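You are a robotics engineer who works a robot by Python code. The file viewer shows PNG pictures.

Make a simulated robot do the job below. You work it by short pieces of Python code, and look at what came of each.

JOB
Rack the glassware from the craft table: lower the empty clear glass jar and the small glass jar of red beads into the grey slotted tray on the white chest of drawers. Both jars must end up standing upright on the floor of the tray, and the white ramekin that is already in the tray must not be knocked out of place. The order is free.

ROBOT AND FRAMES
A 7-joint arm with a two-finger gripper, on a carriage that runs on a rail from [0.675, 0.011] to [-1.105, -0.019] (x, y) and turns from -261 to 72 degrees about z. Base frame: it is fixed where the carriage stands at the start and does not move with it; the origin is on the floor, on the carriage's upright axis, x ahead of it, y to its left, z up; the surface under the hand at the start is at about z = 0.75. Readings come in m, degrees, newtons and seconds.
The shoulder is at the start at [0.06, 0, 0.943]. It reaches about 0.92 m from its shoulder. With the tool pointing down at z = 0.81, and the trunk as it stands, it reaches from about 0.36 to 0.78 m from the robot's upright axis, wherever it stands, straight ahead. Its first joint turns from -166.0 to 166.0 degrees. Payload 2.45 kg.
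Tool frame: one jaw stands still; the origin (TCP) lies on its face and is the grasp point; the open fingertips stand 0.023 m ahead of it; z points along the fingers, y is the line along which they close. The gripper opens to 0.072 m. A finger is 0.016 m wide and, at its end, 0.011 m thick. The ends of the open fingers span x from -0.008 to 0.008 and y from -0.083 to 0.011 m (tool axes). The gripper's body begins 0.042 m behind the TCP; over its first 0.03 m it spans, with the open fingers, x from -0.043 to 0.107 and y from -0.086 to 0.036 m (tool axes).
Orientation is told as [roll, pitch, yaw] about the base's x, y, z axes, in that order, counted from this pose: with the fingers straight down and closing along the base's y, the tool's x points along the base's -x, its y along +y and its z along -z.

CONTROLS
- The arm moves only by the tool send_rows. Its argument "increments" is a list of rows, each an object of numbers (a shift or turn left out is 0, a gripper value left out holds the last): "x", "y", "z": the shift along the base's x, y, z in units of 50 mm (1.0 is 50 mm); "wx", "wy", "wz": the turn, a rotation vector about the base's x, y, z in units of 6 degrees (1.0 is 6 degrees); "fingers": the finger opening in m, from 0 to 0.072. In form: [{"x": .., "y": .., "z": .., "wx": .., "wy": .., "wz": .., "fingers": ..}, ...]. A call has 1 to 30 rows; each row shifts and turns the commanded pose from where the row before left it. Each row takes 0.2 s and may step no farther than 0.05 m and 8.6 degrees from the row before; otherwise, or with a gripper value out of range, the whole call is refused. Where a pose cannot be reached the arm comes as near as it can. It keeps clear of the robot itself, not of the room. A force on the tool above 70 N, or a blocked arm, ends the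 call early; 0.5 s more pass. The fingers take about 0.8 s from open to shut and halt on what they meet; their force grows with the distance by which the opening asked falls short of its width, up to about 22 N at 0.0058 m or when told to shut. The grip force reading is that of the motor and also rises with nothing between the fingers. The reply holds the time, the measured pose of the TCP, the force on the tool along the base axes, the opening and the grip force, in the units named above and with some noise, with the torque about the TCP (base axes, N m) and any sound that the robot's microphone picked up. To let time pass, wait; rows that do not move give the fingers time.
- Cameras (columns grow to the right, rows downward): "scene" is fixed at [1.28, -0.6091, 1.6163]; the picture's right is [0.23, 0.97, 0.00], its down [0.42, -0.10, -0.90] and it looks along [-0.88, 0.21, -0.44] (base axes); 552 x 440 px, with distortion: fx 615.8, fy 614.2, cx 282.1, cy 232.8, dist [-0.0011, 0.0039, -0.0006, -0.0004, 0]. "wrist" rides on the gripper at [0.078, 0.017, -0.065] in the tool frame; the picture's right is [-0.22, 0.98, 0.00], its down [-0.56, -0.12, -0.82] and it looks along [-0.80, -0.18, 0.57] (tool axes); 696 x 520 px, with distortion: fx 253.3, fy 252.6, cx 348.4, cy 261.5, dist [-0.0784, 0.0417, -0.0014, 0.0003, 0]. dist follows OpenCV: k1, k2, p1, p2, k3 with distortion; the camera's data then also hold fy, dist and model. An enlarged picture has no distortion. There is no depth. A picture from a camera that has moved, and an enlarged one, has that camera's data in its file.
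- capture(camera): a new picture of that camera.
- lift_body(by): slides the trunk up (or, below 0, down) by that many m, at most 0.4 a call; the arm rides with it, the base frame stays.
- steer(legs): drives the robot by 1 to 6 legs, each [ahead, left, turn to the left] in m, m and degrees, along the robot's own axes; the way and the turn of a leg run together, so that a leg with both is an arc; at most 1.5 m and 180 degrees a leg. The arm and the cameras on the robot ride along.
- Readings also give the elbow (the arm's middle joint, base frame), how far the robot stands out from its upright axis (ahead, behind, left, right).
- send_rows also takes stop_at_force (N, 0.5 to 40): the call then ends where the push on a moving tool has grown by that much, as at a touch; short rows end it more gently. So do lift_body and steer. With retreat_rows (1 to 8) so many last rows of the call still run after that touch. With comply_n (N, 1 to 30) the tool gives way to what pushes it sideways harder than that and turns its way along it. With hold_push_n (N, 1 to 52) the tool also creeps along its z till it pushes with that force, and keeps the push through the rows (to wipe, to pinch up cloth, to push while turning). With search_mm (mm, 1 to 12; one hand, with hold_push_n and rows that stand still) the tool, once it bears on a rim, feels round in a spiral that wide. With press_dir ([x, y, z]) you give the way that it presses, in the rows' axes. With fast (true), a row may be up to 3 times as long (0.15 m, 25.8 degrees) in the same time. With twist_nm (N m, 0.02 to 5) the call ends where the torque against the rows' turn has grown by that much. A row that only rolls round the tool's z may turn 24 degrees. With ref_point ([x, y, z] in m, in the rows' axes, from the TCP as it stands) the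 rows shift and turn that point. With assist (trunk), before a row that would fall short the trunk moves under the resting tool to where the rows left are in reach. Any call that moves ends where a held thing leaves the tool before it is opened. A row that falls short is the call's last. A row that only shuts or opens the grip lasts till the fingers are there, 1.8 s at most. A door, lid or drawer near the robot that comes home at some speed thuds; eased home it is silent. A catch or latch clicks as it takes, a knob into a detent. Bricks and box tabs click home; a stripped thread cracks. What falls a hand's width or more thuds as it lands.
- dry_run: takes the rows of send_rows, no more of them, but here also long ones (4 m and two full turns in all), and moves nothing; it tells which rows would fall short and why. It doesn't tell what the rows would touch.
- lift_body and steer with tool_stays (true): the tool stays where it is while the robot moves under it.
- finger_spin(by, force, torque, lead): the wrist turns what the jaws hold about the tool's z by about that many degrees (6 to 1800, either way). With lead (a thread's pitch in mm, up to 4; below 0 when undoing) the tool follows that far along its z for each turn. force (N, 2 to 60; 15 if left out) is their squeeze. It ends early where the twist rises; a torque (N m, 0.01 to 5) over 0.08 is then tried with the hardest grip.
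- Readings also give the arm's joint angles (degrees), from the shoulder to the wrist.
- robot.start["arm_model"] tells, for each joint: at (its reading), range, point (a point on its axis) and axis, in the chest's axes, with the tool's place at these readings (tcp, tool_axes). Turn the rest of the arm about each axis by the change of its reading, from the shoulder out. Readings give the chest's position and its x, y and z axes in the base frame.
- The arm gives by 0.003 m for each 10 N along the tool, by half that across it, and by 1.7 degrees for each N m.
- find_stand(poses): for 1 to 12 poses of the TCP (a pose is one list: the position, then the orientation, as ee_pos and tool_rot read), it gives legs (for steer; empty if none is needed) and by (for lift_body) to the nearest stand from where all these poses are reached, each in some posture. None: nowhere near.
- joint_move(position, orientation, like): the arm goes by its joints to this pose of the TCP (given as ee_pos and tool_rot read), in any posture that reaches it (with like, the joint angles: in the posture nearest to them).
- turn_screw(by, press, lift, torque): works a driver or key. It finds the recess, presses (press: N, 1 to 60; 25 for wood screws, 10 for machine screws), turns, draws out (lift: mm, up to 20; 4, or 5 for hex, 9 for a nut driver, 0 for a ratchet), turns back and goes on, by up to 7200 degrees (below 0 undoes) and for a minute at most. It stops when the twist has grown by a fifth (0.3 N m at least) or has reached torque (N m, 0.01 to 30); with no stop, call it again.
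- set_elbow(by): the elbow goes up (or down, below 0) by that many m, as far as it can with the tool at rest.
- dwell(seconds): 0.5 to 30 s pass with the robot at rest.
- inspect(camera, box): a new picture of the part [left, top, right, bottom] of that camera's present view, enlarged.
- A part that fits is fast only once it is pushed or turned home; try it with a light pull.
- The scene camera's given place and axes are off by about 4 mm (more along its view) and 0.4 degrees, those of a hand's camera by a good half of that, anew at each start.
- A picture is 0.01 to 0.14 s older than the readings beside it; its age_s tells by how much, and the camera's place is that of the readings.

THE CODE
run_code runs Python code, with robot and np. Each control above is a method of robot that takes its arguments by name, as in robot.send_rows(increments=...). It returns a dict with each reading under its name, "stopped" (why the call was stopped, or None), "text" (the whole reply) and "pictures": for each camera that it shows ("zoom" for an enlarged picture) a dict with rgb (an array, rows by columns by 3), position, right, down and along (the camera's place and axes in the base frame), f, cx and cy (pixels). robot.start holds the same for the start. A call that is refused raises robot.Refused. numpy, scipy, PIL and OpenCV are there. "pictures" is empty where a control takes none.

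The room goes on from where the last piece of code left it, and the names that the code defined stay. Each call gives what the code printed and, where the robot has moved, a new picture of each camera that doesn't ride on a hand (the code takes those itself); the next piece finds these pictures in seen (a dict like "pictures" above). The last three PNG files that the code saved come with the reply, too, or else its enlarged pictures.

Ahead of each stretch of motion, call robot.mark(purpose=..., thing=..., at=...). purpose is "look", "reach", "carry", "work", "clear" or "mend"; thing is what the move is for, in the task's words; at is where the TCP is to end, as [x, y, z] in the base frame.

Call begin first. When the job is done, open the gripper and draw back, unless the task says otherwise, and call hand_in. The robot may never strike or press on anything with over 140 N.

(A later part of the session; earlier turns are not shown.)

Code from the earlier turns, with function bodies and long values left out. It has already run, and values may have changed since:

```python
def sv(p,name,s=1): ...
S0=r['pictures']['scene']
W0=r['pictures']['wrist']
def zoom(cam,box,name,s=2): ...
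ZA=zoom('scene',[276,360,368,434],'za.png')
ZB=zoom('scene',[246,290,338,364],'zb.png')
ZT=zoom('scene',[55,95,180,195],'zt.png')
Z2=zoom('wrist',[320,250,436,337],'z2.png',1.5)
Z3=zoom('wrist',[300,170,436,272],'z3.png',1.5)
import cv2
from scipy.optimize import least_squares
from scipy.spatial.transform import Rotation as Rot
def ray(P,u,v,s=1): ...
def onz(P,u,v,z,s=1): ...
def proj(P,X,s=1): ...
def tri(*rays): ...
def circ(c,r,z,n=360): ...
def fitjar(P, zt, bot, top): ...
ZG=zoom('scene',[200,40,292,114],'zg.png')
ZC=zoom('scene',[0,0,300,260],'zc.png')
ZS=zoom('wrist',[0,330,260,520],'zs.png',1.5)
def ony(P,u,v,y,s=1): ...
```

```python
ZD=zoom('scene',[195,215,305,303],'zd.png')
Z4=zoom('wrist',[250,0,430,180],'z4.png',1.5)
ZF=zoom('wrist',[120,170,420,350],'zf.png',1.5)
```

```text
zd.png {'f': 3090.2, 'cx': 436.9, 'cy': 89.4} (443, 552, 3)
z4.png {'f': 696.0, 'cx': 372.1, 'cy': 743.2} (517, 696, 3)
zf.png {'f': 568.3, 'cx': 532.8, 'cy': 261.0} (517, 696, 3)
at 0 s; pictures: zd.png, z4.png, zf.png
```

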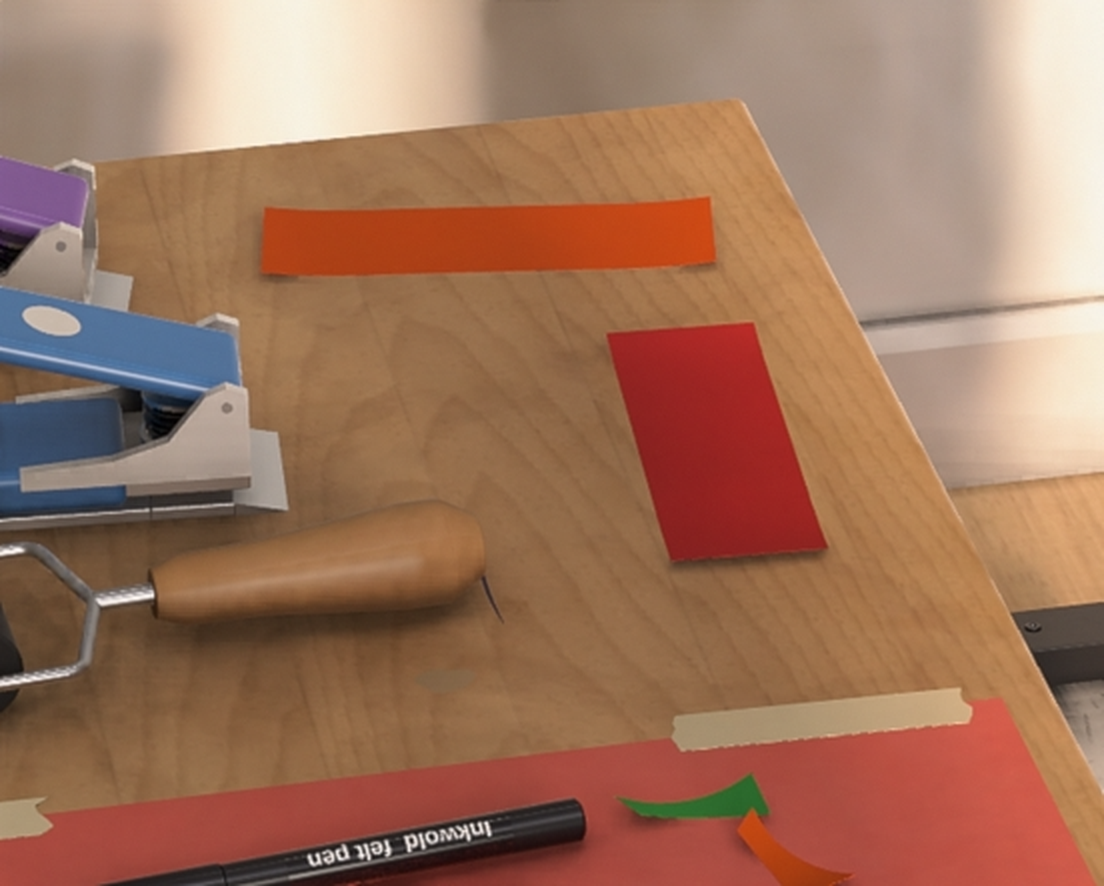

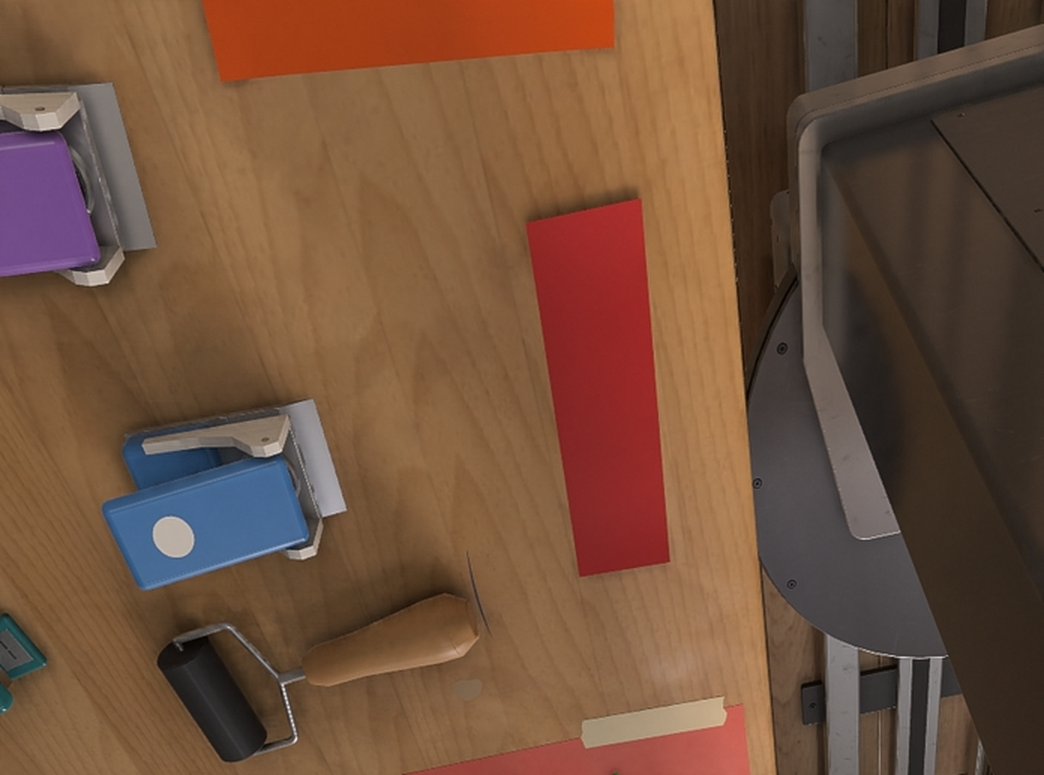

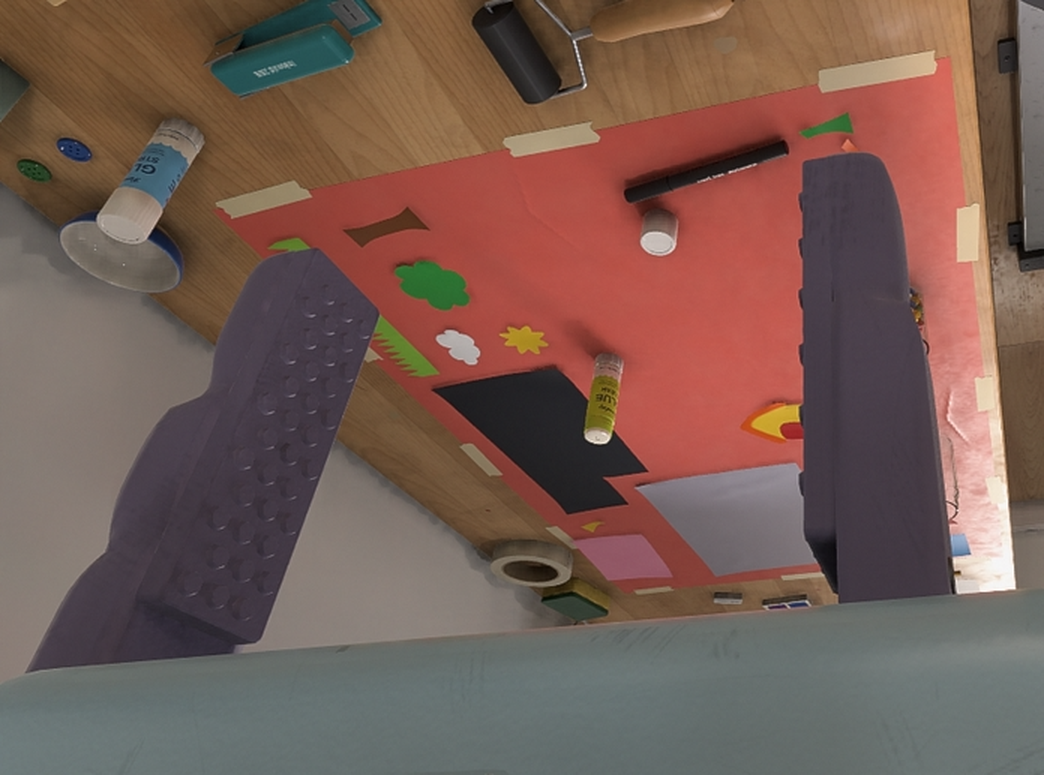

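```python
R0=np.diag([-1.,1,-1])
def toolR(rot): return Rot.from_euler('xyz',rot,degrees=True).as_matrix()@R0
def corr(P,c):
    # c: rotation (deg) and shift (m) in the camera's own axes
    M=np.c_[P['right'],P['down'],P['along']]
    M2=M@Rot.from_rotvec(np.radians(c[:3])).as_matrix()
    Q=dict(P);Q['right'],Q['down'],Q['along']=M2.T;Q['position']=np.array(P['position'])+M@c[3:6]
    return Q
obs=[ # (list of (pic,u,v,scale,cam), flat on table?)
 ([(ZD,608,334,2,0),(Z4,527,222,1.5,1)],0),([(ZD,755,322,2,0),(Z4,640,198,1.5,1)],0),
 ([(ZD,672,561,2,0),(Z4,580,576,1.5,1)],0),([(ZD,827,548,2,0),(Z4,669,561,1.5,1)],0),
 ([(ZD,262,274,2,0),(Z4,220,80,1.5,1)],0),([(ZD,716,263,2,0),(Z4,613,47,1.5,1)],0),
 ([(ZD,1003,698,2,0),(Z4,744,704,1.5,1)],1),([(ZD,502,622,2,0),(Z4,491,634,1.5,1)],1),
 ([(ZD,445,680,2,0),(Z4,468,689,1.5,1)],1),([(ZD,681,751,2,0),(Z4,586,748,1.5,1)],1),
 ([(ZB,127,50,2,0),(Z3,372,122,1.5,1)],0),([(ZB,289,23,2,0),(Z3,481,76,1.5,1)],0),
 ([(ZB,721,268,2,0),(Z3,722,291,1.5,1)],1),([(ZB,779,438,2,0),(Z3,723,408,1.5,1)],1),([(ZB,864,432,2,0),(Z3,769,405,1.5,1)],1),
 ([(ZA,704,138,2,0),(Z2,714,67,1.5,1)],1),([(ZA,816,374,2,0),(Z2,722,153,1.5,1)],1),
 ([(S0,270,705,2,0),(ZF,524,339,1.5,1)],1),([(S0,233,664,2,0),(ZF,432,285,1.5,1)],1),([(S0,145,751,2,0),(ZF,432,389,1.5,1)],0),
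 ([(S0,96,596,2,0),(ZF,74,149,1.5,1)],0),([(S0,435,800,2,0),(Z2,103,191,1.5,1)],0),
]
tcp0=np.array([-0.3967,-0.2997,1.1995]);Rt0=toolR([0,0,0.05])
known=[(ZG,714,789,2,0,tcp0+Rt0@[-.008,0.0005,.023]),(ZG,401,806,2,0,tcp0+Rt0@[-.008,-.0724,.023]),
       (ZF,318,249,1.5,1,tcp0+Rt0@[.008,-.0724,.023]),(ZF,380,312,1.5,1,tcp0+Rt0@[-.008,-.0724,.023]),(Z3,381,184,1.5,1,tcp0+Rt0@[.008,0.0005,.023])]
for P,u,v,s,c,X in known: print((u,v),proj(P,X,s))
def bundle(obs,known,sk=0.0012):
    X0=np.array([tri(*[ray(P,u,v,s) for P,u,v,s,c in o])[0] for o,_ in obs])
    def f(p):
        C=[p[:6],p[6:12]];zt=p[12];X=p[13:].reshape(-1,3)
        res=[p[:3]/0.4,p[3:6]/np.array([.004,.004,.007]),p[6:9]/.25,p[9:12]/.0025,[(zt-.75)/.005]]
        for (o,fl),x in zip(obs,X):
            for P,u,v,s,c in o:
                Q=corr(P,C[c]);d=np.linalg.norm(x-Q['position'])
                sg=np.hypot(1.2,s*P['f']*(0.0004/d if c else 0))
                res.append((proj(Q,x,s)[0]-[u,v])/sg)
            if fl: res.append([(x[2]-zt)/.001])
        for P,u,v,s,c,x in known:
            Q=corr(P,C[c]);d=np.linalg.norm(x-Q['position'])
            res.append((proj(Q,x,s)[0]-[u,v])/(s*P['f']*sk/d))
        return np.concatenate(res)
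    s=least_squares(f,np.r_[np.zeros(12),.75,X0.ravel()],x_scale='jac',loss='soft_l1')
    sd=np.sqrt(np.diag(np.linalg.inv(s.jac.T@s.jac)))
    print('rms',np.sqrt(np.mean(s.fun**2)),'max',abs(s.fun).max(),'sd',sd[:13])
    return s.x[:6],s.x[6:12],s.x[12],s.x[13:].reshape(-1,3)
CS,CW,zt,XX=bundle(obs,known)
print(CS,CW,zt);print(XX)
print(fitjar(corr(ZA,CS),zt,[337,747,785],[367,752,107,359]))
print(fitjar(corr(ZB,CS),zt,[425,670,641],[427,675,241,381]))
S0c,ZTc,ZCc=[corr(P,CS) for P in (S0,ZT,ZC)]
for uv in [(0,690),(45,540),(540,452),(757,878),(130,490)]: print(uv,onz(S0c,*uv,zt,2))
for z in (0.85,0.9,0.95):
    print(z,'chest back near',onz(ZCc,90,585,z,2),onz(ZCc,160,400,z,2),' front near',onz(ZTc,980,585,z,2),'front far',onz(ZTc,864,52,z,2))
    print(' tray bottom near L',onz(ZTc,95,658,z,2),'near R',onz(ZTc,1050,555,z,2),'far R',onz(ZTc,935,356,z+.003,2),'far L',onz(ZTc,80,440,z+.003,2))
    def f(p):
        x,y,rb,rt,h=p
        a=proj(ZTc,circ((x,y),rb,z+.003),2); b=proj(ZTc,circ((x,y),rt,z+.003+h),2)
        return np.r_[a[:,1].max()-513,b[:,0].min()-547,b[:,0].max()-793,b[:,1].min()-326,b[:,1].max()-403,(rb-0.9*rt)*1e4]
    s=least_squares(f,[-.7,-.65,.04,.04,.04]);print(' ramekin',s.x,s.fun)
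```

```text
(714, 789) [[642.9391 842.6813]]
(401, 806) [[333.3583 861.1771]]
(318, 249) [[300.4433 246.3703]]
(380, 312) [[369.6075 316.8147]]
(381, 184) [[365.3812 178.1615]]
rms 0.35060995966731856 max 1.4365330408278798 sd [0.1503 0.1248 0.1674 0.0039 0.0048 0.0076 0.1561 0.1489 0.1428 0.0009
 0.0008 0.0015 0.0021]
[-0.1733 -0.3962 -0.5113 -0.0016  0.0057  0.0039] [-0.1348  0.097   0.1211 -0.0007  0.0004 -0.0032] 0.7499875950857312
[[-0.3502 -0.3231  0.7518]
 [-0.3478 -0.2787  0.7523]
 [-0.2109 -0.3305  0.7514]
 [-0.2087 -0.2864  0.7516]
 [-0.4122 -0.4198  0.7516]
 [-0.3902 -0.2821  0.7517]
 [-0.121  -0.2566  0.7499]
 [-0.1903 -0.3823  0.7496]
 [-0.1626 -0.4027  0.7496]
 [-0.1122 -0.3472  0.7499]
 [-0.0853 -0.3696  0.7549]
 [-0.0932 -0.3317  0.7522]
 [ 0.0193 -0.2618  0.7502]
 [ 0.0815 -0.2658  0.7498]
 [ 0.0834 -0.2484  0.7499]
 [ 0.2585 -0.26    0.7504]
 [ 0.3234 -0.2594  0.7497]
 [ 0.097  -0.6834  0.7503]
 [ 0.0073 -0.726   0.7506]
 [ 0.1518 -0.8156  0.7516]
 [-0.1864 -0.902   0.7515]
 [ 0.2936 -0.5216  0.7503]]
(array([ 0.3767, -0.3243,  0.0341,  0.0311,  0.0855]), array([ 0.0868,  0.0812,  0.007 , -0.3354,  0.1719,  0.3945, -0.3832]))
(array([ 0.1152, -0.3223,  0.0242,  0.0241,  0.0607]), array([-0.0916, -0.09  , -0.0026, -0.1613,  0.3395,  0.4555, -0.4394]))
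(0, 690) [ 0.0007 -0.9877  0.75  ]
(45, 540) [-0.3607 -0.9902  0.75  ]
(540, 452) [-0.5007 -0.2486  0.75  ]
(757, 878) [ 0.4662 -0.2377  0.75  ]
(130, 490) [-0.4976 -0.8874  0.75  ]
0.85 chest back near [-0.9127 -1.0665  0.85  ] [-1.6405 -1.0864  0.85  ]  front near [-0.9213 -0.5528  0.85  ] front far [-1.8516 -0.5687  0.85  ]
 tray bottom near L [-0.9049 -0.9051  0.85  ] near R [-0.9539 -0.5217  0.85  ] far R [-1.2429 -0.5565  0.853 ] far L [-1.1914 -0.9356  0.853 ]
 ramekin [-1.081  -0.6729  0.0473  0.0525  0.052 ] [ 0.     -0.7651  0.7719  2.7074 -2.6015 -0.    ]
0.9 chest back near [-0.7684 -1.0365  0.9   ] [-1.4483 -1.055   0.9   ]  front near [-0.7765 -0.5566  0.9   ] front far [-1.6455 -0.5715  0.9   ]
 tray bottom near L [-0.7612 -0.8857  0.9   ] near R [-0.8069 -0.5276  0.9   ] far R [-1.0762 -0.56    0.903 ] far L [-1.0282 -0.9141  0.903 ]
 ramekin [-0.925  -0.6688  0.0441  0.049   0.0485] [ 0.     -0.7651  0.7719  2.7074 -2.6015 -0.    ]
0.95 chest back near [-0.6242 -1.0065  0.95  ] [-1.2561 -1.0237  0.95  ]  front near [-0.6316 -0.5604  0.95  ] front far [-1.4394 -0.5742  0.95  ]
 tray bottom near L [-0.6174 -0.8663  0.95  ] near R [-0.6599 -0.5334  0.95  ] far R [-0.9095 -0.5636  0.953 ] far L [-0.8649 -0.8926  0.953 ]
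 ramekin [-0.7691 -0.6646  0.041   0.0456  0.0451] [ 0.     -0.7651  0.7719  2.7074 -2.6015 -0.    ]
at 0 s; pictures: none, as the robot has not moved
```

```python
from math import comb
def bez(pts,n=400):
    pts=np.array(pts,float);k=len(pts)-1;t=np.linspace(0,1,n)[:,None]
    return sum(comb(k,i)*t**i*(1-t)**(k-i)*pts[i] for i in range(k+1))
def ease(n,a=0.3):
    t=(np.arange(n)+.5)/n; v=np.minimum(1,np.minimum(t,1-t)/a); v=np.sin(v*np.pi/2)
    return np.r_[0,np.cumsum(v)/v.sum()]
def rows(pts,n,rot0=None,rot1=None,fingers=None,span=(0,1),a=0.3):
    c=bez(pts);L=np.r_[0,np.cumsum(np.linalg.norm(np.diff(c,axis=0),axis=1))];s=ease(n,a)
    P=np.c_[[np.interp(s*L[-1],L,c[:,i]) for i in range(3)]].T
    rv=np.zeros(3) if rot1 is None else np.degrees(Rot.from_matrix(toolR(rot1)@toolR(rot0).T).as_rotvec())
    q=np.clip((s-span[0])/(span[1]-span[0]),0,1)
    out=[]
    for i in range(n):
        d=(P[i+1]-P[i])/.05;w=rv*(q[i+1]-q[i])/6
        r=dict(zip(('x','y','z','wx','wy','wz'),map(float,np.r_[d,w])))
        if fingers is not None:r['fingers']=fingers
        out.append(r)
    return out
p0=np.array(robot.start['ee_pos'])
preA=np.array([0.3767,-0.3243+0.036,0.892])
rw=rows([p0,[-0.1,-0.38,1.15],[0.33,-0.33,1.04],preA],25,[0,0,0.1],[0,0,0])
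print(robot.dry_run(increments=rw+[{'z':-1.6}])['text'])
print(robot.find_stand(poses=[[-0.75,-0.78,1.04,0,0,-90],[-0.75,-0.76,1.11,0,0,-90],[-0.75,-0.55,1.15,0,0,-90]])['text'])
print(robot.find_stand(poses=[[-0.75,-0.74,1.04,0,0,-45],[-0.75,-0.74,1.11,0,0,-45]])['text'])
print(robot.find_stand(poses=[[-0.75,-0.6,1.04,0,0,-90],[-0.75,-0.6,1.15,0,0,-90]])['text'])
```

```text
every row is in reach
legs: None
by: None
legs: None
by: None
legs: [[-0.7498, -0.0126, 0.0], [0.0, 0.0, -30.0]]
by: 0.1
at 0 s; pictures: scene
```

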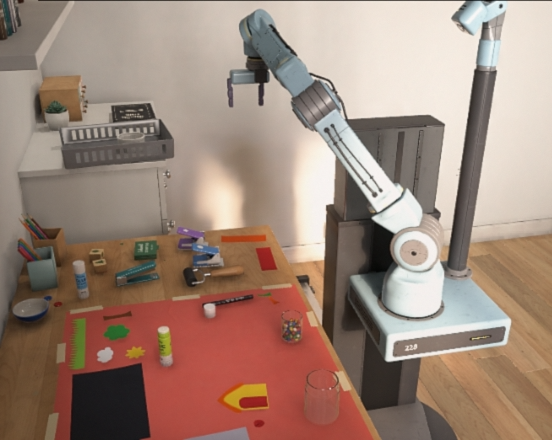

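```python
AM=robot.start['arm_model']
def fk(q):
    R=np.eye(3);t=np.zeros(3);pts=[]
    for i in range(7):
        p=np.array(AM['point'][i]);a=np.array(AM['axis'][i]);a/=np.linalg.norm(a)
        pts.append(R@p+t)
        Ri=Rot.from_rotvec(a*np.radians(q[i]-AM['at'][i])).as_matrix()
        t=t+R@(p-Ri@p);R=R@Ri
    return R@np.array(AM['tcp'])+t,R@np.array(AM['tool_axes']).T,np.array(pts)
for q4 in (2,10,20,47):
    p,R,pts=fk([0,60,0,q4,0,120-q4,0]);print(q4,p,R[:,2],np.linalg.norm(pts[5]-pts[1]))
for y in (-0.62,-0.66,-0.70,-0.73,-0.76):
    for z in (1.03,1.12):
        print(y,z,robot.find_stand(poses=[[-0.75,y,z,0,0,-45]])['text'].replace('\n',' '))
print(onz(S0c,1020,640,0.775,2),onz(S0c,775,678,0.775,2),onz(S0c,700,552,0.775,2))
```

```text
2 [0.7476 0.1157 0.2246] [ 0.269   0.6365 -0.7228] 0.7312425585623727
10 [0.7715 0.1056 0.1774] [ 0.2724  0.5813 -0.7667] 0.7339486715118136
20 [0.7915 0.0924 0.1151] [ 0.2662  0.5084 -0.8189] 0.7323647460459526
47 [ 0.7893  0.0557 -0.0571] [ 0.2068  0.3065 -0.9291] 0.7007721005239365
-0.62 1.03 legs: [[-0.7296, -0.0123, 0.0], [0.0, 0.0, -30.0]] by: 0.1
-0.62 1.12 legs: [[-0.7296, -0.0123, 0.0], [0.0, 0.0, -30.0]] by: 0.1
-0.66 1.03 legs: [[-0.7296, -0.0123, 0.0], [0.0, 0.0, -30.0]] by: 0.1
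-0.66 1.12 legs: [[-0.7296, -0.0123, 0.0], [0.0, 0.0, -30.0]] by: 0.1
-0.7 1.03 legs: [[-0.7296, -0.0123, 0.0], [0.0, 0.0, -30.0]] by: 0.1
-0.7 1.12 legs: [[-0.6912, -0.0116, 0.0], [0.0, 0.0, -60.0]] by: 0.1
-0.73 1.03 legs: [[-0.6912, -0.0116, 0.0], [0.0, 0.0, -60.0]] by: 0.1
-0.73 1.12 legs: None by: None
-0.76 1.03 legs: None by: None
-0.76 1.12 legs: None by: None
[0.1906 0.1989 0.775 ] [ 0.2007 -0.118   0.775 ] [-0.0929 -0.111   0.775 ]
at 0 s; pictures: scene
```

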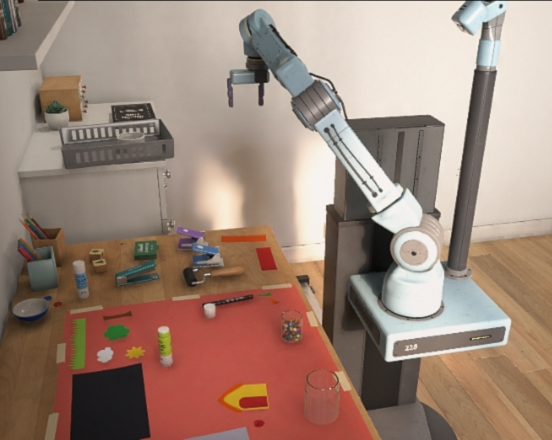

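```python
robot.mark(purpose='reach',thing='empty clear glass jar',at=preA.tolist())
r=robot.send_rows(increments=rw);print(r['text'])
r=robot.capture(camera='wrist'); W1=r['pictures']['wrist']; sv(W1,'wrist.png',1.5); R1=r; print(r['text'])
ZA1=zoom('scene',[255,310,385,430],'za1.png')
```

```text
t: 5.3
ee_pos: [0.3749, -0.2863, 0.8916]
tool_rot: [0.0, 0.1, 0.1]
force: [-0.8, 0.5, 0.7]
torque: [-0.02, 0.0, 0.02]
finger_gap: 0.0719
gripper_force: 0.0
joint angles: [-2.9, 95.6, -117.8, 118.4, 10.8, 159.9, 173.4]
elbow: [0.4687, -0.0113, 0.9176]
joints allow a turn about the tool's z of: [0.0, -360.0]
trunk travel left (down, up): [-0.426, 0.164]
robot x, y, heading: [-0.0014, 0.0018, -0.1]
stands out: [0.887, 1.317, 0.218, 0.373]
chest position: [0.0005, 0.0002, 0.9433]
chest axes: [[1.0, 0.0, 0.0], [0.0, 1.0, 0.0], [0.0, 0.0, 1.0]]
taken
za1.png {'f': 2264.6, 'cx': 136.5, 'cy': -284.9} (443, 552, 3)
at 5 s; pictures: scene, wrist.png, za1.png
```

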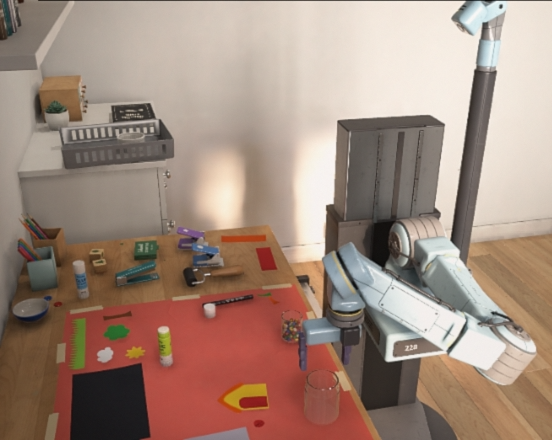

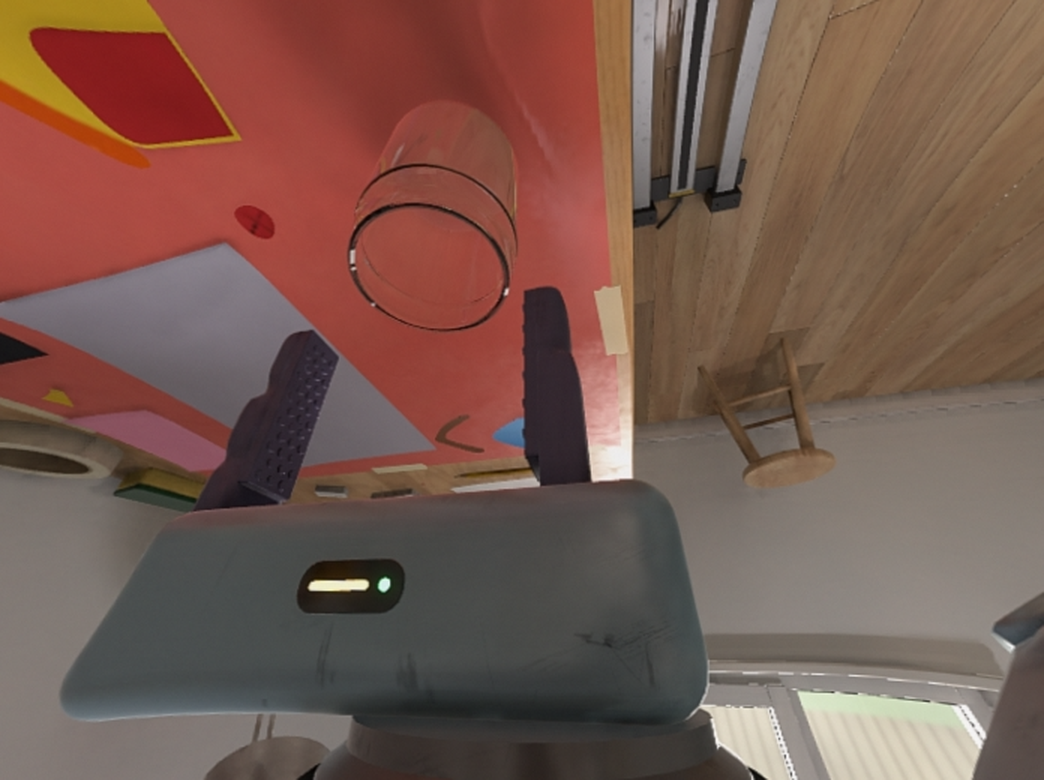

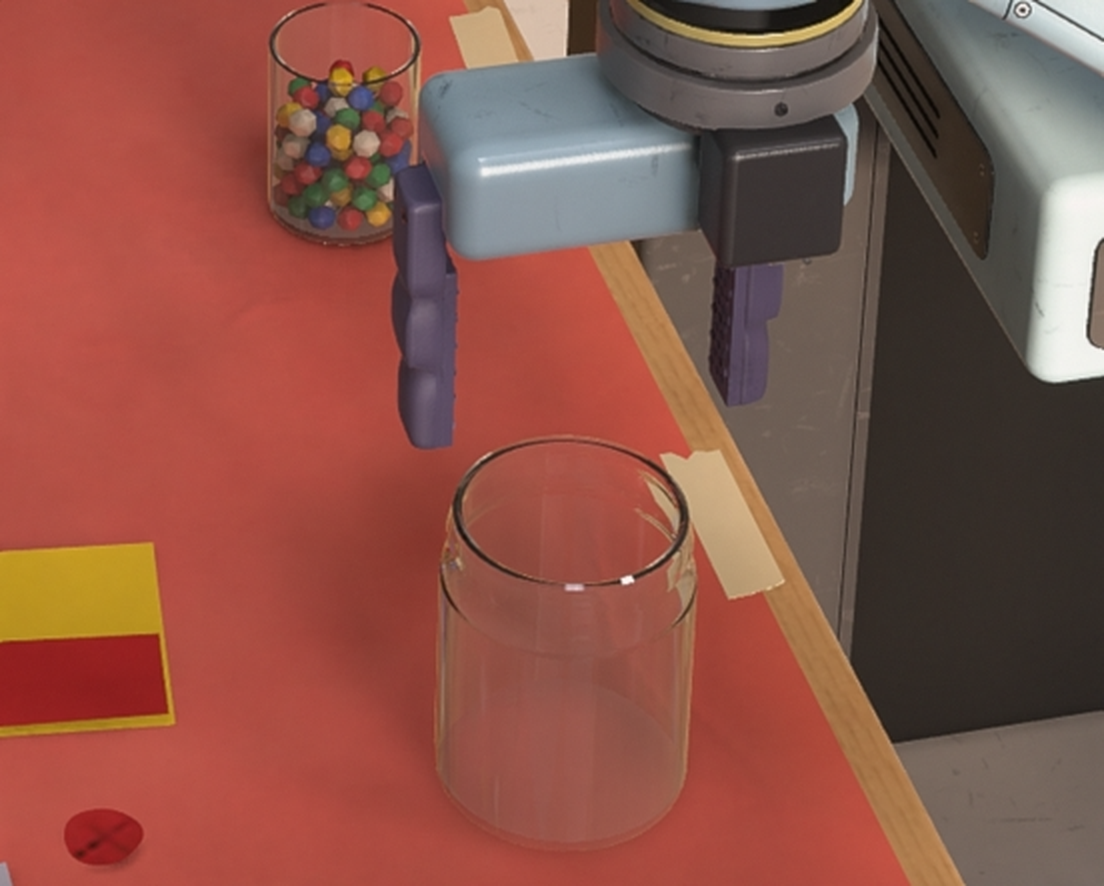

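```python
ZW1=zoom('wrist',[170,55,410,245],'zw1.png',1.5)
ZA2=zoom('scene',[280,345,372,430],'za2.png')
ZE=zoom('wrist',[150,260,440,350],'ze.png',1.5)
print({k:v for k,v in W1.items() if k!='rgb'})
```

```text
zw1.png {'f': 664.0, 'cx': 506.7, 'cy': 560.8} (517, 696, 3)
za2.png {'f': 3194.1, 'cx': 48.1, 'cy': -583.6} (443, 552, 3)
ze.png {'f': 588.6, 'cx': 479.0, 'cy': 152.7} (517, 696, 3)
{'position': array([ 0.2965, -0.2707,  0.9555]), 'right': array([0.2165, 0.9763, 0.    ]), 'down': array([ 0.5613, -0.1245,  0.8183]), 'along': array([ 0.7989, -0.1772, -0.5749]), 'f': 253.3, 'cx': 348.4, 'cy': 261.5, 'fy': 252.6, 'dist': array([-0.0784,  0.0417, -0.0014,  0.0003,  0.    ]), 'model': 'radial', 'age_s': 0.125}
at 5 s; pictures: zw1.png, za2.png, ze.png
```

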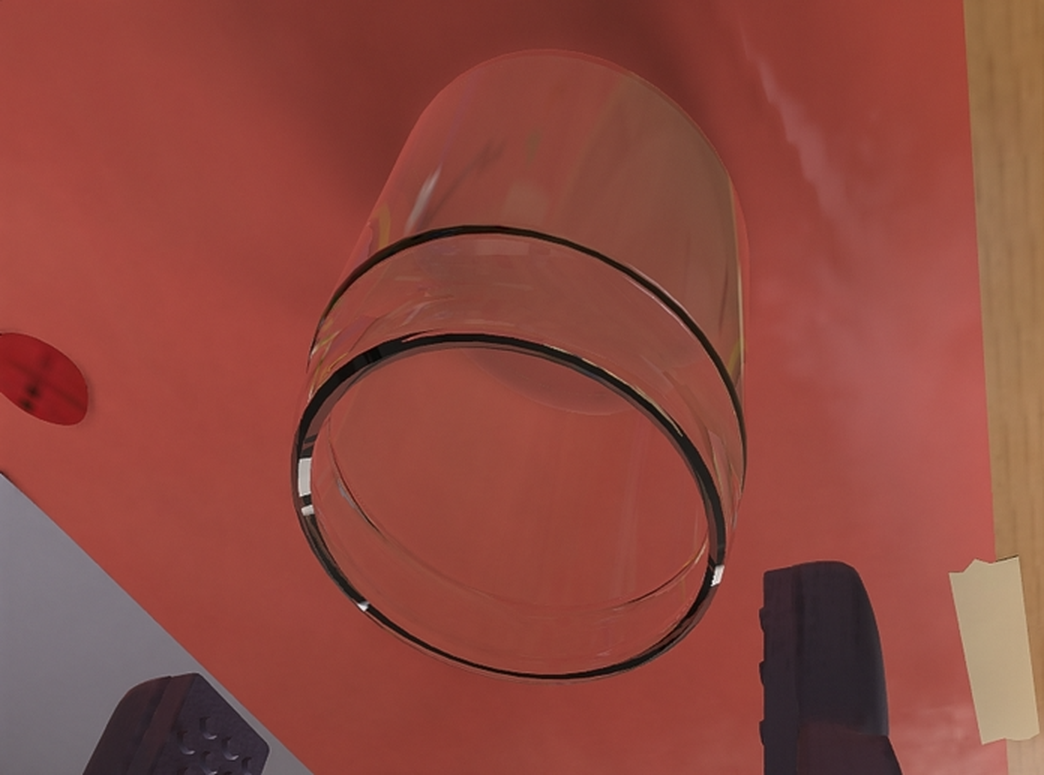

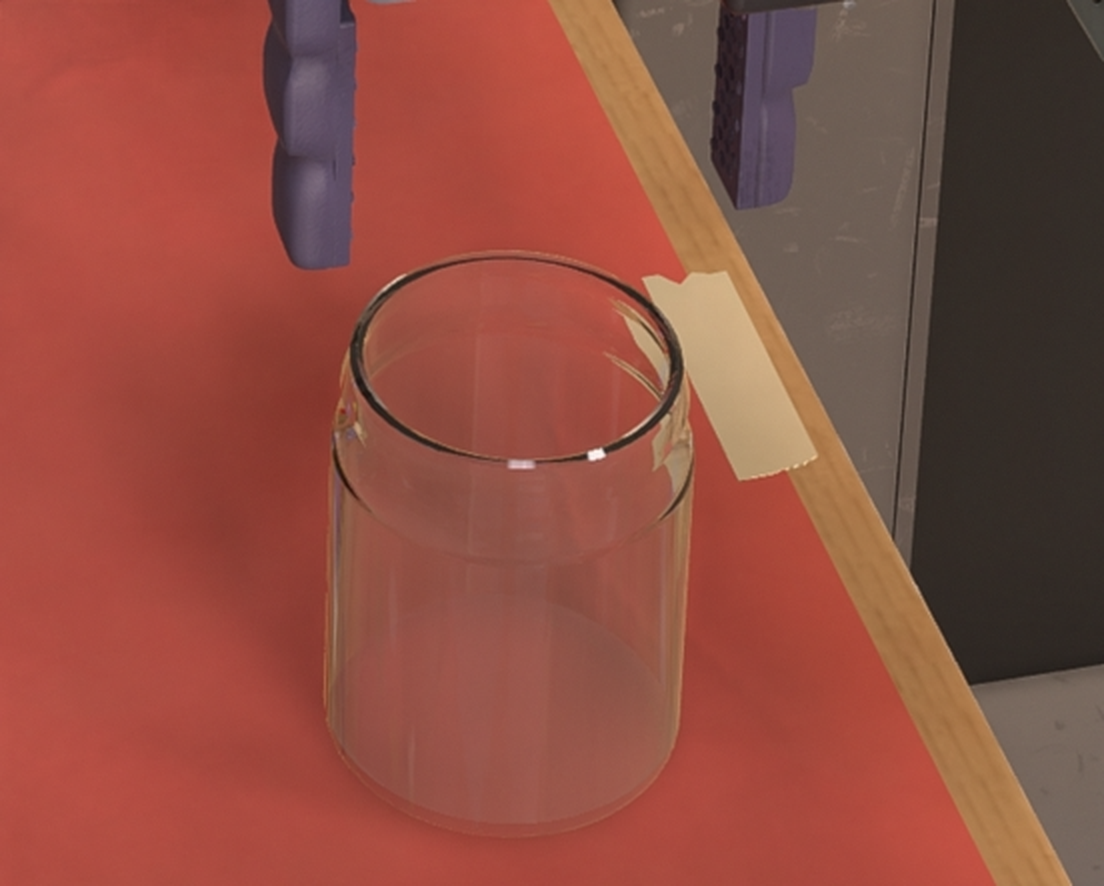

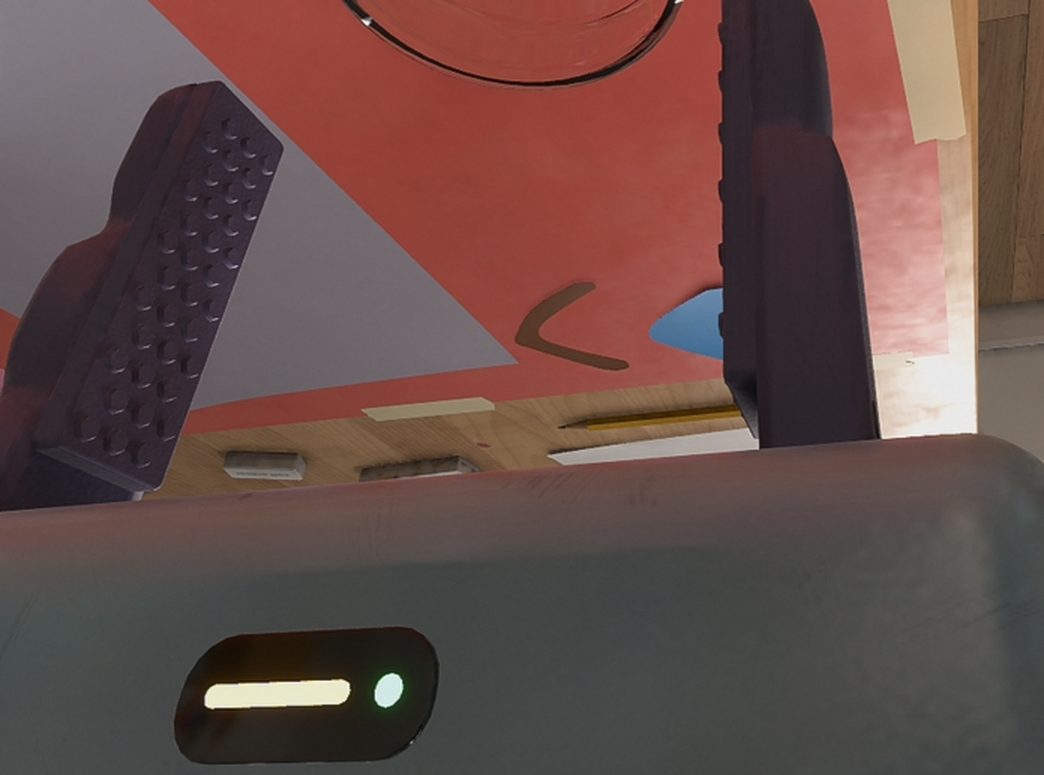

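```python
print(R1.keys())
ps=np.array([robot.capture(camera='wrist')['pictures']['wrist']['position'] for _ in range(4)]);print(ps, ZW1['position'],ZE['position'])
camT=toolR([0,0,0.1]).T@(W0['position']-p0);print(camT)
tcp1=np.array([0.3749,-0.2863,0.8916]);print(toolR([0,0.1,0.1]).T@(W1['position']-tcp1))
def dcurve(C,pts):
    out=[]
    for p in np.array(pts,float):
        d=np.linalg.norm(C-p,axis=1);i=d.argmin();t=C[(i+1)%len(C)]-C[i-1];t/=np.linalg.norm(t)
        e=p-C[i];out.append(t[0]*e[1]-t[1]*e[0])
    return np.array(out)
def dside(P,pts,s,c,r):
    out=[]
    for u,v in pts:
        o,d=ray(P,u,v,s);h=d[:2]/np.linalg.norm(d[:2]);e=np.array(c)-o[:2]
        out.append(abs(h[0]*e[1]-h[1]*e[0])-r)
    return np.array(out)
rimW=[(290,470),(470,333),(727,540),(560,684),(380,345),(640,388),(360,612),(686,638)]
botW=[(548,48),(470,70),(640,77),(700,128)]
sideW=[(748,300),(747,420),(390,178),(345,267)]
for name,cw in (('raw',np.zeros(6)),('corr',CW)):
    Q=corr(ZW1,cw)
    def f(p):
        x,y,rb,rt,h=p
        return np.r_[dcurve(proj(Q,circ((x,y),rt,.75+h,1440),1.5),rimW),dcurve(proj(Q,circ((x,y),rb,.751,1440),1.5),botW),dside(Q,sideW,1.5,(x,y),rb)*6000]
    s=least_squares(f,[0.3767,-0.3243,0.0341,0.0311,0.0855],diff_step=1e-4);print(name,s.x,s.fun)
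print(proj(corr(ZA2,CS),[tcp1+R0@[-.007,0.0005,.023],tcp1+R0@[-.007,-.0724,.023]],2),(737,209),(350,266))
```

```text
dict_keys(['stopped', 'text', 'taken', 'pictures'])
[[ 0.2965 -0.2707  0.9555]
 [ 0.2965 -0.2707  0.9555]
 [ 0.2965 -0.2707  0.9555]
 [ 0.2965 -0.2707  0.9555]] [ 0.2965 -0.2707  0.9555] [ 0.2965 -0.2707  0.9555]
[ 0.0787  0.0171 -0.0647]
[ 0.0785  0.0157 -0.0638]
raw [ 0.3804 -0.3261  0.0337  0.0308  0.0852] [ 0.493  -3.4171  1.3857 -1.9766  0.5573  1.9939  0.3166  0.339   1.3069
 -0.5037 -0.9519 -0.0837 -0.8336 -0.1544  0.129   1.0092]
corr [ 0.3794 -0.3266  0.0341  0.0312  0.086 ] [ 0.8731 -3.1652  0.5453 -1.847   1.1315  1.4619  0.4041  0.0514  1.1103
 -1.2594 -0.6554  0.4704 -0.0275  0.0053 -0.5376  1.0223]
[[732.5249 202.6423]
 [348.9505 256.4026]] (737, 209) (350, 266)
at 5 s; pictures: none, as the robot has not moved
```

```python
def ik(pos,yaw,q3,stand=(0,0,0,0.9435),q0=None):
    Rb=Rot.from_euler('z',stand[2],degrees=True).as_matrix();c=np.array([stand[0],stand[1],stand[3]])
    pt=Rb.T@(np.array(pos)-c);Rt=Rb.T@toolR([0,0,yaw])
    q0=np.array(q0 if q0 is not None else [-2.9,95.6,-117.8,118.4,10.8,159.9,173.4],float)
    def full(x): return np.r_[x[:2],q3,x[2:]]
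    def f(x):
        p,R,_=fk(full(x));return np.r_[(p-pt)*10,Rot.from_matrix(R@Rt.T).as_rotvec()]
    s=least_squares(f,np.delete(q0,2));q=full(s.x)
    return q,np.linalg.norm(s.fun),Rb@fk(q)[2][3]+c
print(fk([-2.9,95.6,-117.8,118.4,10.8,159.9,173.4])[:2])
np.set_printoptions(precision=3,suppress=True,linewidth=160)
for z in (0.891,0.816):
    q=None
    for q3 in (-125,-118,-110,-100,-90,-70,-50,-30):
        q,e,el=ik([0.3795,-0.291,z],0,q3,q0=q);print(z,q.round(1),round(e,4),el)
print(robot.dry_run(increments=[{'x':0.09,'y':-0.066,'z':-.4},{'z':-.5},{'z':-.6}])['text'])
```

```text
(array([ 0.3744, -0.2868, -0.0508]), array([[-1.    ,  0.0017, -0.0003],
       [ 0.0017,  1.    , -0.0008],
       [ 0.0003, -0.0008, -1.    ]]))
0.891 [  -1.4  102.5 -125.   118.6   -5.1  180.   155.2] 0.1159 [ 0.462 -0.021  0.877]
0.891 [  -2.3   96.2 -118.   117.2  -24.8  197.6  137.6] 0.0 [ 0.466 -0.017  0.918]
0.891 [  -6.1   87.7 -110.   117.2  -50.7  224.4  117.6] 0.0 [0.467 0.007 0.973]
0.891 [  -9.3   75.9 -100.   117.2  -70.2  247.4  107.4] 0.0 [0.453 0.026 1.049]
0.891 [-10.4  63.7 -90.  117.2 -85.6 266.3 103.8] 0.0 [0.425 0.028 1.123]
0.891 [  -6.1   43.8  -70.   117.2 -111.   292.8  107.9] 0.0 [ 0.353 -0.005  1.227]
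0.891 [   4.7   32.2  -50.   117.2 -131.3  306.   119. ] 0.0 [ 0.294 -0.049  1.274]
0.891 [  18.9   26.4  -30.   117.2 -147.8  312.   131.3] 0.0 [ 0.252 -0.086  1.292]
0.816 [  -2.8  116.4 -125.   122.     6.4  180.   161.4] 0.2167 [ 0.434 -0.013  0.783]
0.816 [  -2.9  110.1 -118.   120.8    4.4  180.   158.4] 0.0657 [ 0.449 -0.014  0.821]
0.816 [  -4.9  102.3 -110.   120.3   29.5  149.5  185.5] 0.0 [ 0.461 -0.002  0.87 ]
0.816 [  -7.9   90.9 -100.   120.3   43.1  123.   204.7] 0.0 [0.467 0.019 0.943]
0.816 [ -9.   78.7 -90.  120.3  48.7 101.6 217.7] 0.0 [0.459 0.025 1.023]
0.816 [ -4.9  56.8 -70.  120.3  48.5  68.6 238.2] 0.0 [ 0.409 -0.006  1.155]
0.816 [  5.6  42.9 -50.  120.3  39.   48.5 257.2] 0.0 [ 0.35  -0.058  1.224]
0.816 [ 19.3  35.6 -30.  120.3  23.3  37.5 277.1] 0.0 [ 0.302 -0.105  1.254]
every row is in reach
at 5 s; pictures: scene
```

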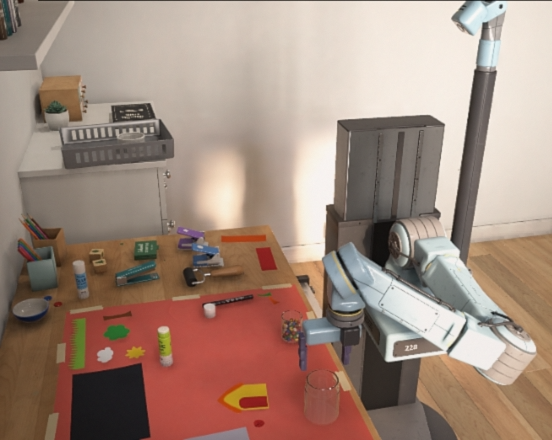

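```python
def fam(pos,yaw,stand,q3s=(-110,-100,-90,-70,-50,-30,0),q0=(-9,78,-90,100,48,101,200)):
    q=q0;print('--',pos,yaw,stand)
    for q3 in q3s:
        q2,e,el=ik(pos,yaw,q3,stand,q0=q);print('  ',q2.round(0),round(e,3),el)
        if e<1e-3 and q2[5]<175:q=q2
fam([-0.75,-0.73,1.04],-30,(-0.75,-0.012,-70,1.10),q0=(0,80,-90,50,48,101,160))
fam([-0.75,-0.6,1.14],-30,(-0.75,-0.012,-70,1.10),q0=(0,80,-90,50,48,101,160))
fam([-0.75,-0.6,1.04],-30,(-0.75,-0.012,-70,1.10),q0=(0,80,-90,50,48,101,160))
fam([0.38,-0.3,1.14],45,(0,0,0,1.10))
fam([0.115,-0.3,0.8],0,(-0.4,-0.007,-70,1.10),q0=(-70,80,-90,90,48,101,160))
```

```text
-- [-0.75, -0.73, 1.04] -30 (-0.75, -0.012, -70, 1.1)
   [  -3.   88. -110.   59.   46.  138.  212.] 0.0 [-0.603 -0.455  1.126]
   [  -5.   83. -100.   59.   44.  128.  219.] 0.0 [-0.597 -0.45   1.154]
   [ -5.  78. -90.  59.  40. 118. 225.] 0.0 [-0.596 -0.445  1.182]
   [ -3.  69. -70.  59.  30. 102. 237.] 0.0 [-0.611 -0.435  1.234]
   [  2.  61. -50.  59.  17.  91. 249.] 0.0 [-0.641 -0.427  1.273]
   [  9.  56. -30.  59.   2.  83. 260.] 0.0 [-0.679 -0.421  1.298]
   [ 22.  53.   0.  59. -23.  79. 276.] 0.0 [-0.74  -0.417  1.312]
-- [-0.75, -0.6, 1.14] -30 (-0.75, -0.012, -70, 1.1)
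   [ -18.   77. -110.   89.   21.  141.  189.] 0.0 [-0.519 -0.402  1.204]
   [ -20.   69. -100.   89.   25.  124.  204.] 0.0 [-0.518 -0.381  1.254]
   [-21.  60. -90.  89.  25. 110. 216.] 0.0 [-0.529 -0.361  1.3  ]
   [-18.  46. -70.  89.  17.  91. 235.] 0.0 [-0.574 -0.33   1.372]
   [ -9.  37. -50.  89.   6.  81. 251.] 0.0 [-0.627 -0.311  1.411]
   [  2.  31. -30.  89.  -4.  76. 263.] 0.0 [-0.675 -0.301  1.43 ]
   [ 22.  28.   0.  89. -20.  73. 277.] 0.0 [-0.738 -0.295  1.438]
-- [-0.75, -0.6, 1.04] -30 (-0.75, -0.012, -70, 1.1)
   [ -18.   90. -110.   97.   33.  142.  185.] 0.0 [-0.509 -0.411  1.11 ]
   [ -20.   82. -100.   97.   38.  123.  200.] 0.0 [-0.499 -0.398  1.165]
   [-21.  73. -90.  97.  39. 107. 211.] 0.0 [-0.504 -0.386  1.222]
   [-18.  56. -70.  97.  33.  83. 230.] 0.0 [-0.546 -0.363  1.314]
   [ -9.  45. -50.  97.  21.  68. 247.] 0.0 [-0.605 -0.348  1.37 ]
   [  2.  38. -30.  97.   7.  60. 262.] 0.0 [-0.662 -0.339  1.397]
   [ 22.  35.   0.  97. -15.  56. 283.] 0.0 [-0.74  -0.333  1.41 ]
-- [0.38, -0.3, 1.14] 45 (0, 0, 0, 1.1)
   [  -7.   72. -110.  109.   20.  128.  162.] 0.0 [0.443 0.01  1.239]
   [ -10.   60. -100.  109.   24.  108.  179.] 0.0 [0.41  0.025 1.308]
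   [-11.  49. -90. 109.  23.  93. 194.] 0.0 [0.368 0.023 1.367]
   [ -7.  32. -70. 109.  13.  75. 218.] 0.0 [ 0.288 -0.009  1.437]
   [  5.  23. -50. 109.   2.  68. 233.] 0.0 [ 0.237 -0.043  1.464]
   [ 19.  19. -30. 109.  -7.  65. 243.] 0.0 [ 0.205 -0.071  1.474]
   [ 43.  17.   0. 109. -17.  64. 255.] 0.0 [ 0.171 -0.104  1.478]
-- [0.115, -0.3, 0.8] 0 (-0.4, -0.007, -70, 1.1)
   [ -83.  122. -110.   93.   69.  139.  238.] 0.0 [-0.028 -0.019  0.898]
   [ -85.  114. -100.   93.   70.  125.  243.] 0.0 [-0.01  -0.002  0.939]
   [-86. 106. -90.  93.  70. 111. 247.] 0.0 [0.006 0.008 0.987]
   [-83.  89. -70.  93.  66.  83. 256.] 0.0 [ 0.024 -0.007  1.093]
   [-75.  75. -50.  93.  58.  59. 267.] 0.0 [ 0.02  -0.058  1.179]
   [-64.  66. -30.  93.  41.  41. 284.] 0.0 [ 0.001 -0.124  1.232]
   [-44.  62.   0.  93.  -7.  29. 327.] 0.0 [-0.041 -0.225  1.259]
at 5 s; pictures: none, as the robot has not moved
```

```python
np.set_printoptions(precision=4,suppress=True,linewidth=160)
rw=rows([[0,0,0],[0.0035,-0.003,-0.012],[0.0035,-0.003,-0.030]],10,[0,0,0],[0,0,55],a=0.3)
robot.mark(purpose='reach',thing='empty clear glass jar',at=[0.350,-0.306,0.816])
r=robot.send_rows(increments=rw,ref_point=[0,-0.036,0]);print(r['text']);R2=r
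ZW2=zoom('wrist',[150,100,420,320],'zw2.png',1.5)
ZA3=zoom('scene',[280,345,372,430],'za3.png')
print({k:v for k,v in ZW2.items() if k!='rgb'})
```

```text
t: 7.8
ee_pos: [0.349, -0.3052, 0.8643]
tool_rot: [0.1, -0.1, 55.0]
force: [0.5, 0.4, -0.6]
torque: [-0.03, -0.03, 0.03]
finger_gap: 0.0719
gripper_force: 0.0
joint angles: [-2.1, 92.4, -109.9, 120.7, 28.3, 139.1, 132.3]
elbow: [0.4649, -0.02, 0.9374]
joints allow a turn about the tool's z of: [60.0, -360.0]
trunk travel left (down, up): [-0.426, 0.164]
robot x, y, heading: [-0.0014, 0.0018, -0.1]
stands out: [0.887, 1.317, 0.219, 0.385]
chest position: [0.0005, 0.0002, 0.9433]
chest axes: [[1.0, 0.0, 0.0], [0.0, 1.0, 0.0], [0.0, 0.0, 1.0]]
zw2.png {'f': 573.4, 'cx': 497.6, 'cy': 378.7} (517, 696, 3)
za3.png {'f': 3194.1, 'cx': 48.1, 'cy': -583.6} (443, 552, 3)
{'position': array([ 0.2901, -0.3603,  0.9281]), 'right': array([-0.6738,  0.7389,  0.0026]), 'down': array([0.424 , 0.3837, 0.8204]), 'along': array([ 0.6051,  0.5538, -0.5719]), 'f': 573.4, 'cx': 497.6, 'cy': 378.7, 'age_s': 0.111}
at 8 s; pictures: scene, zw2.png, za3.png
```

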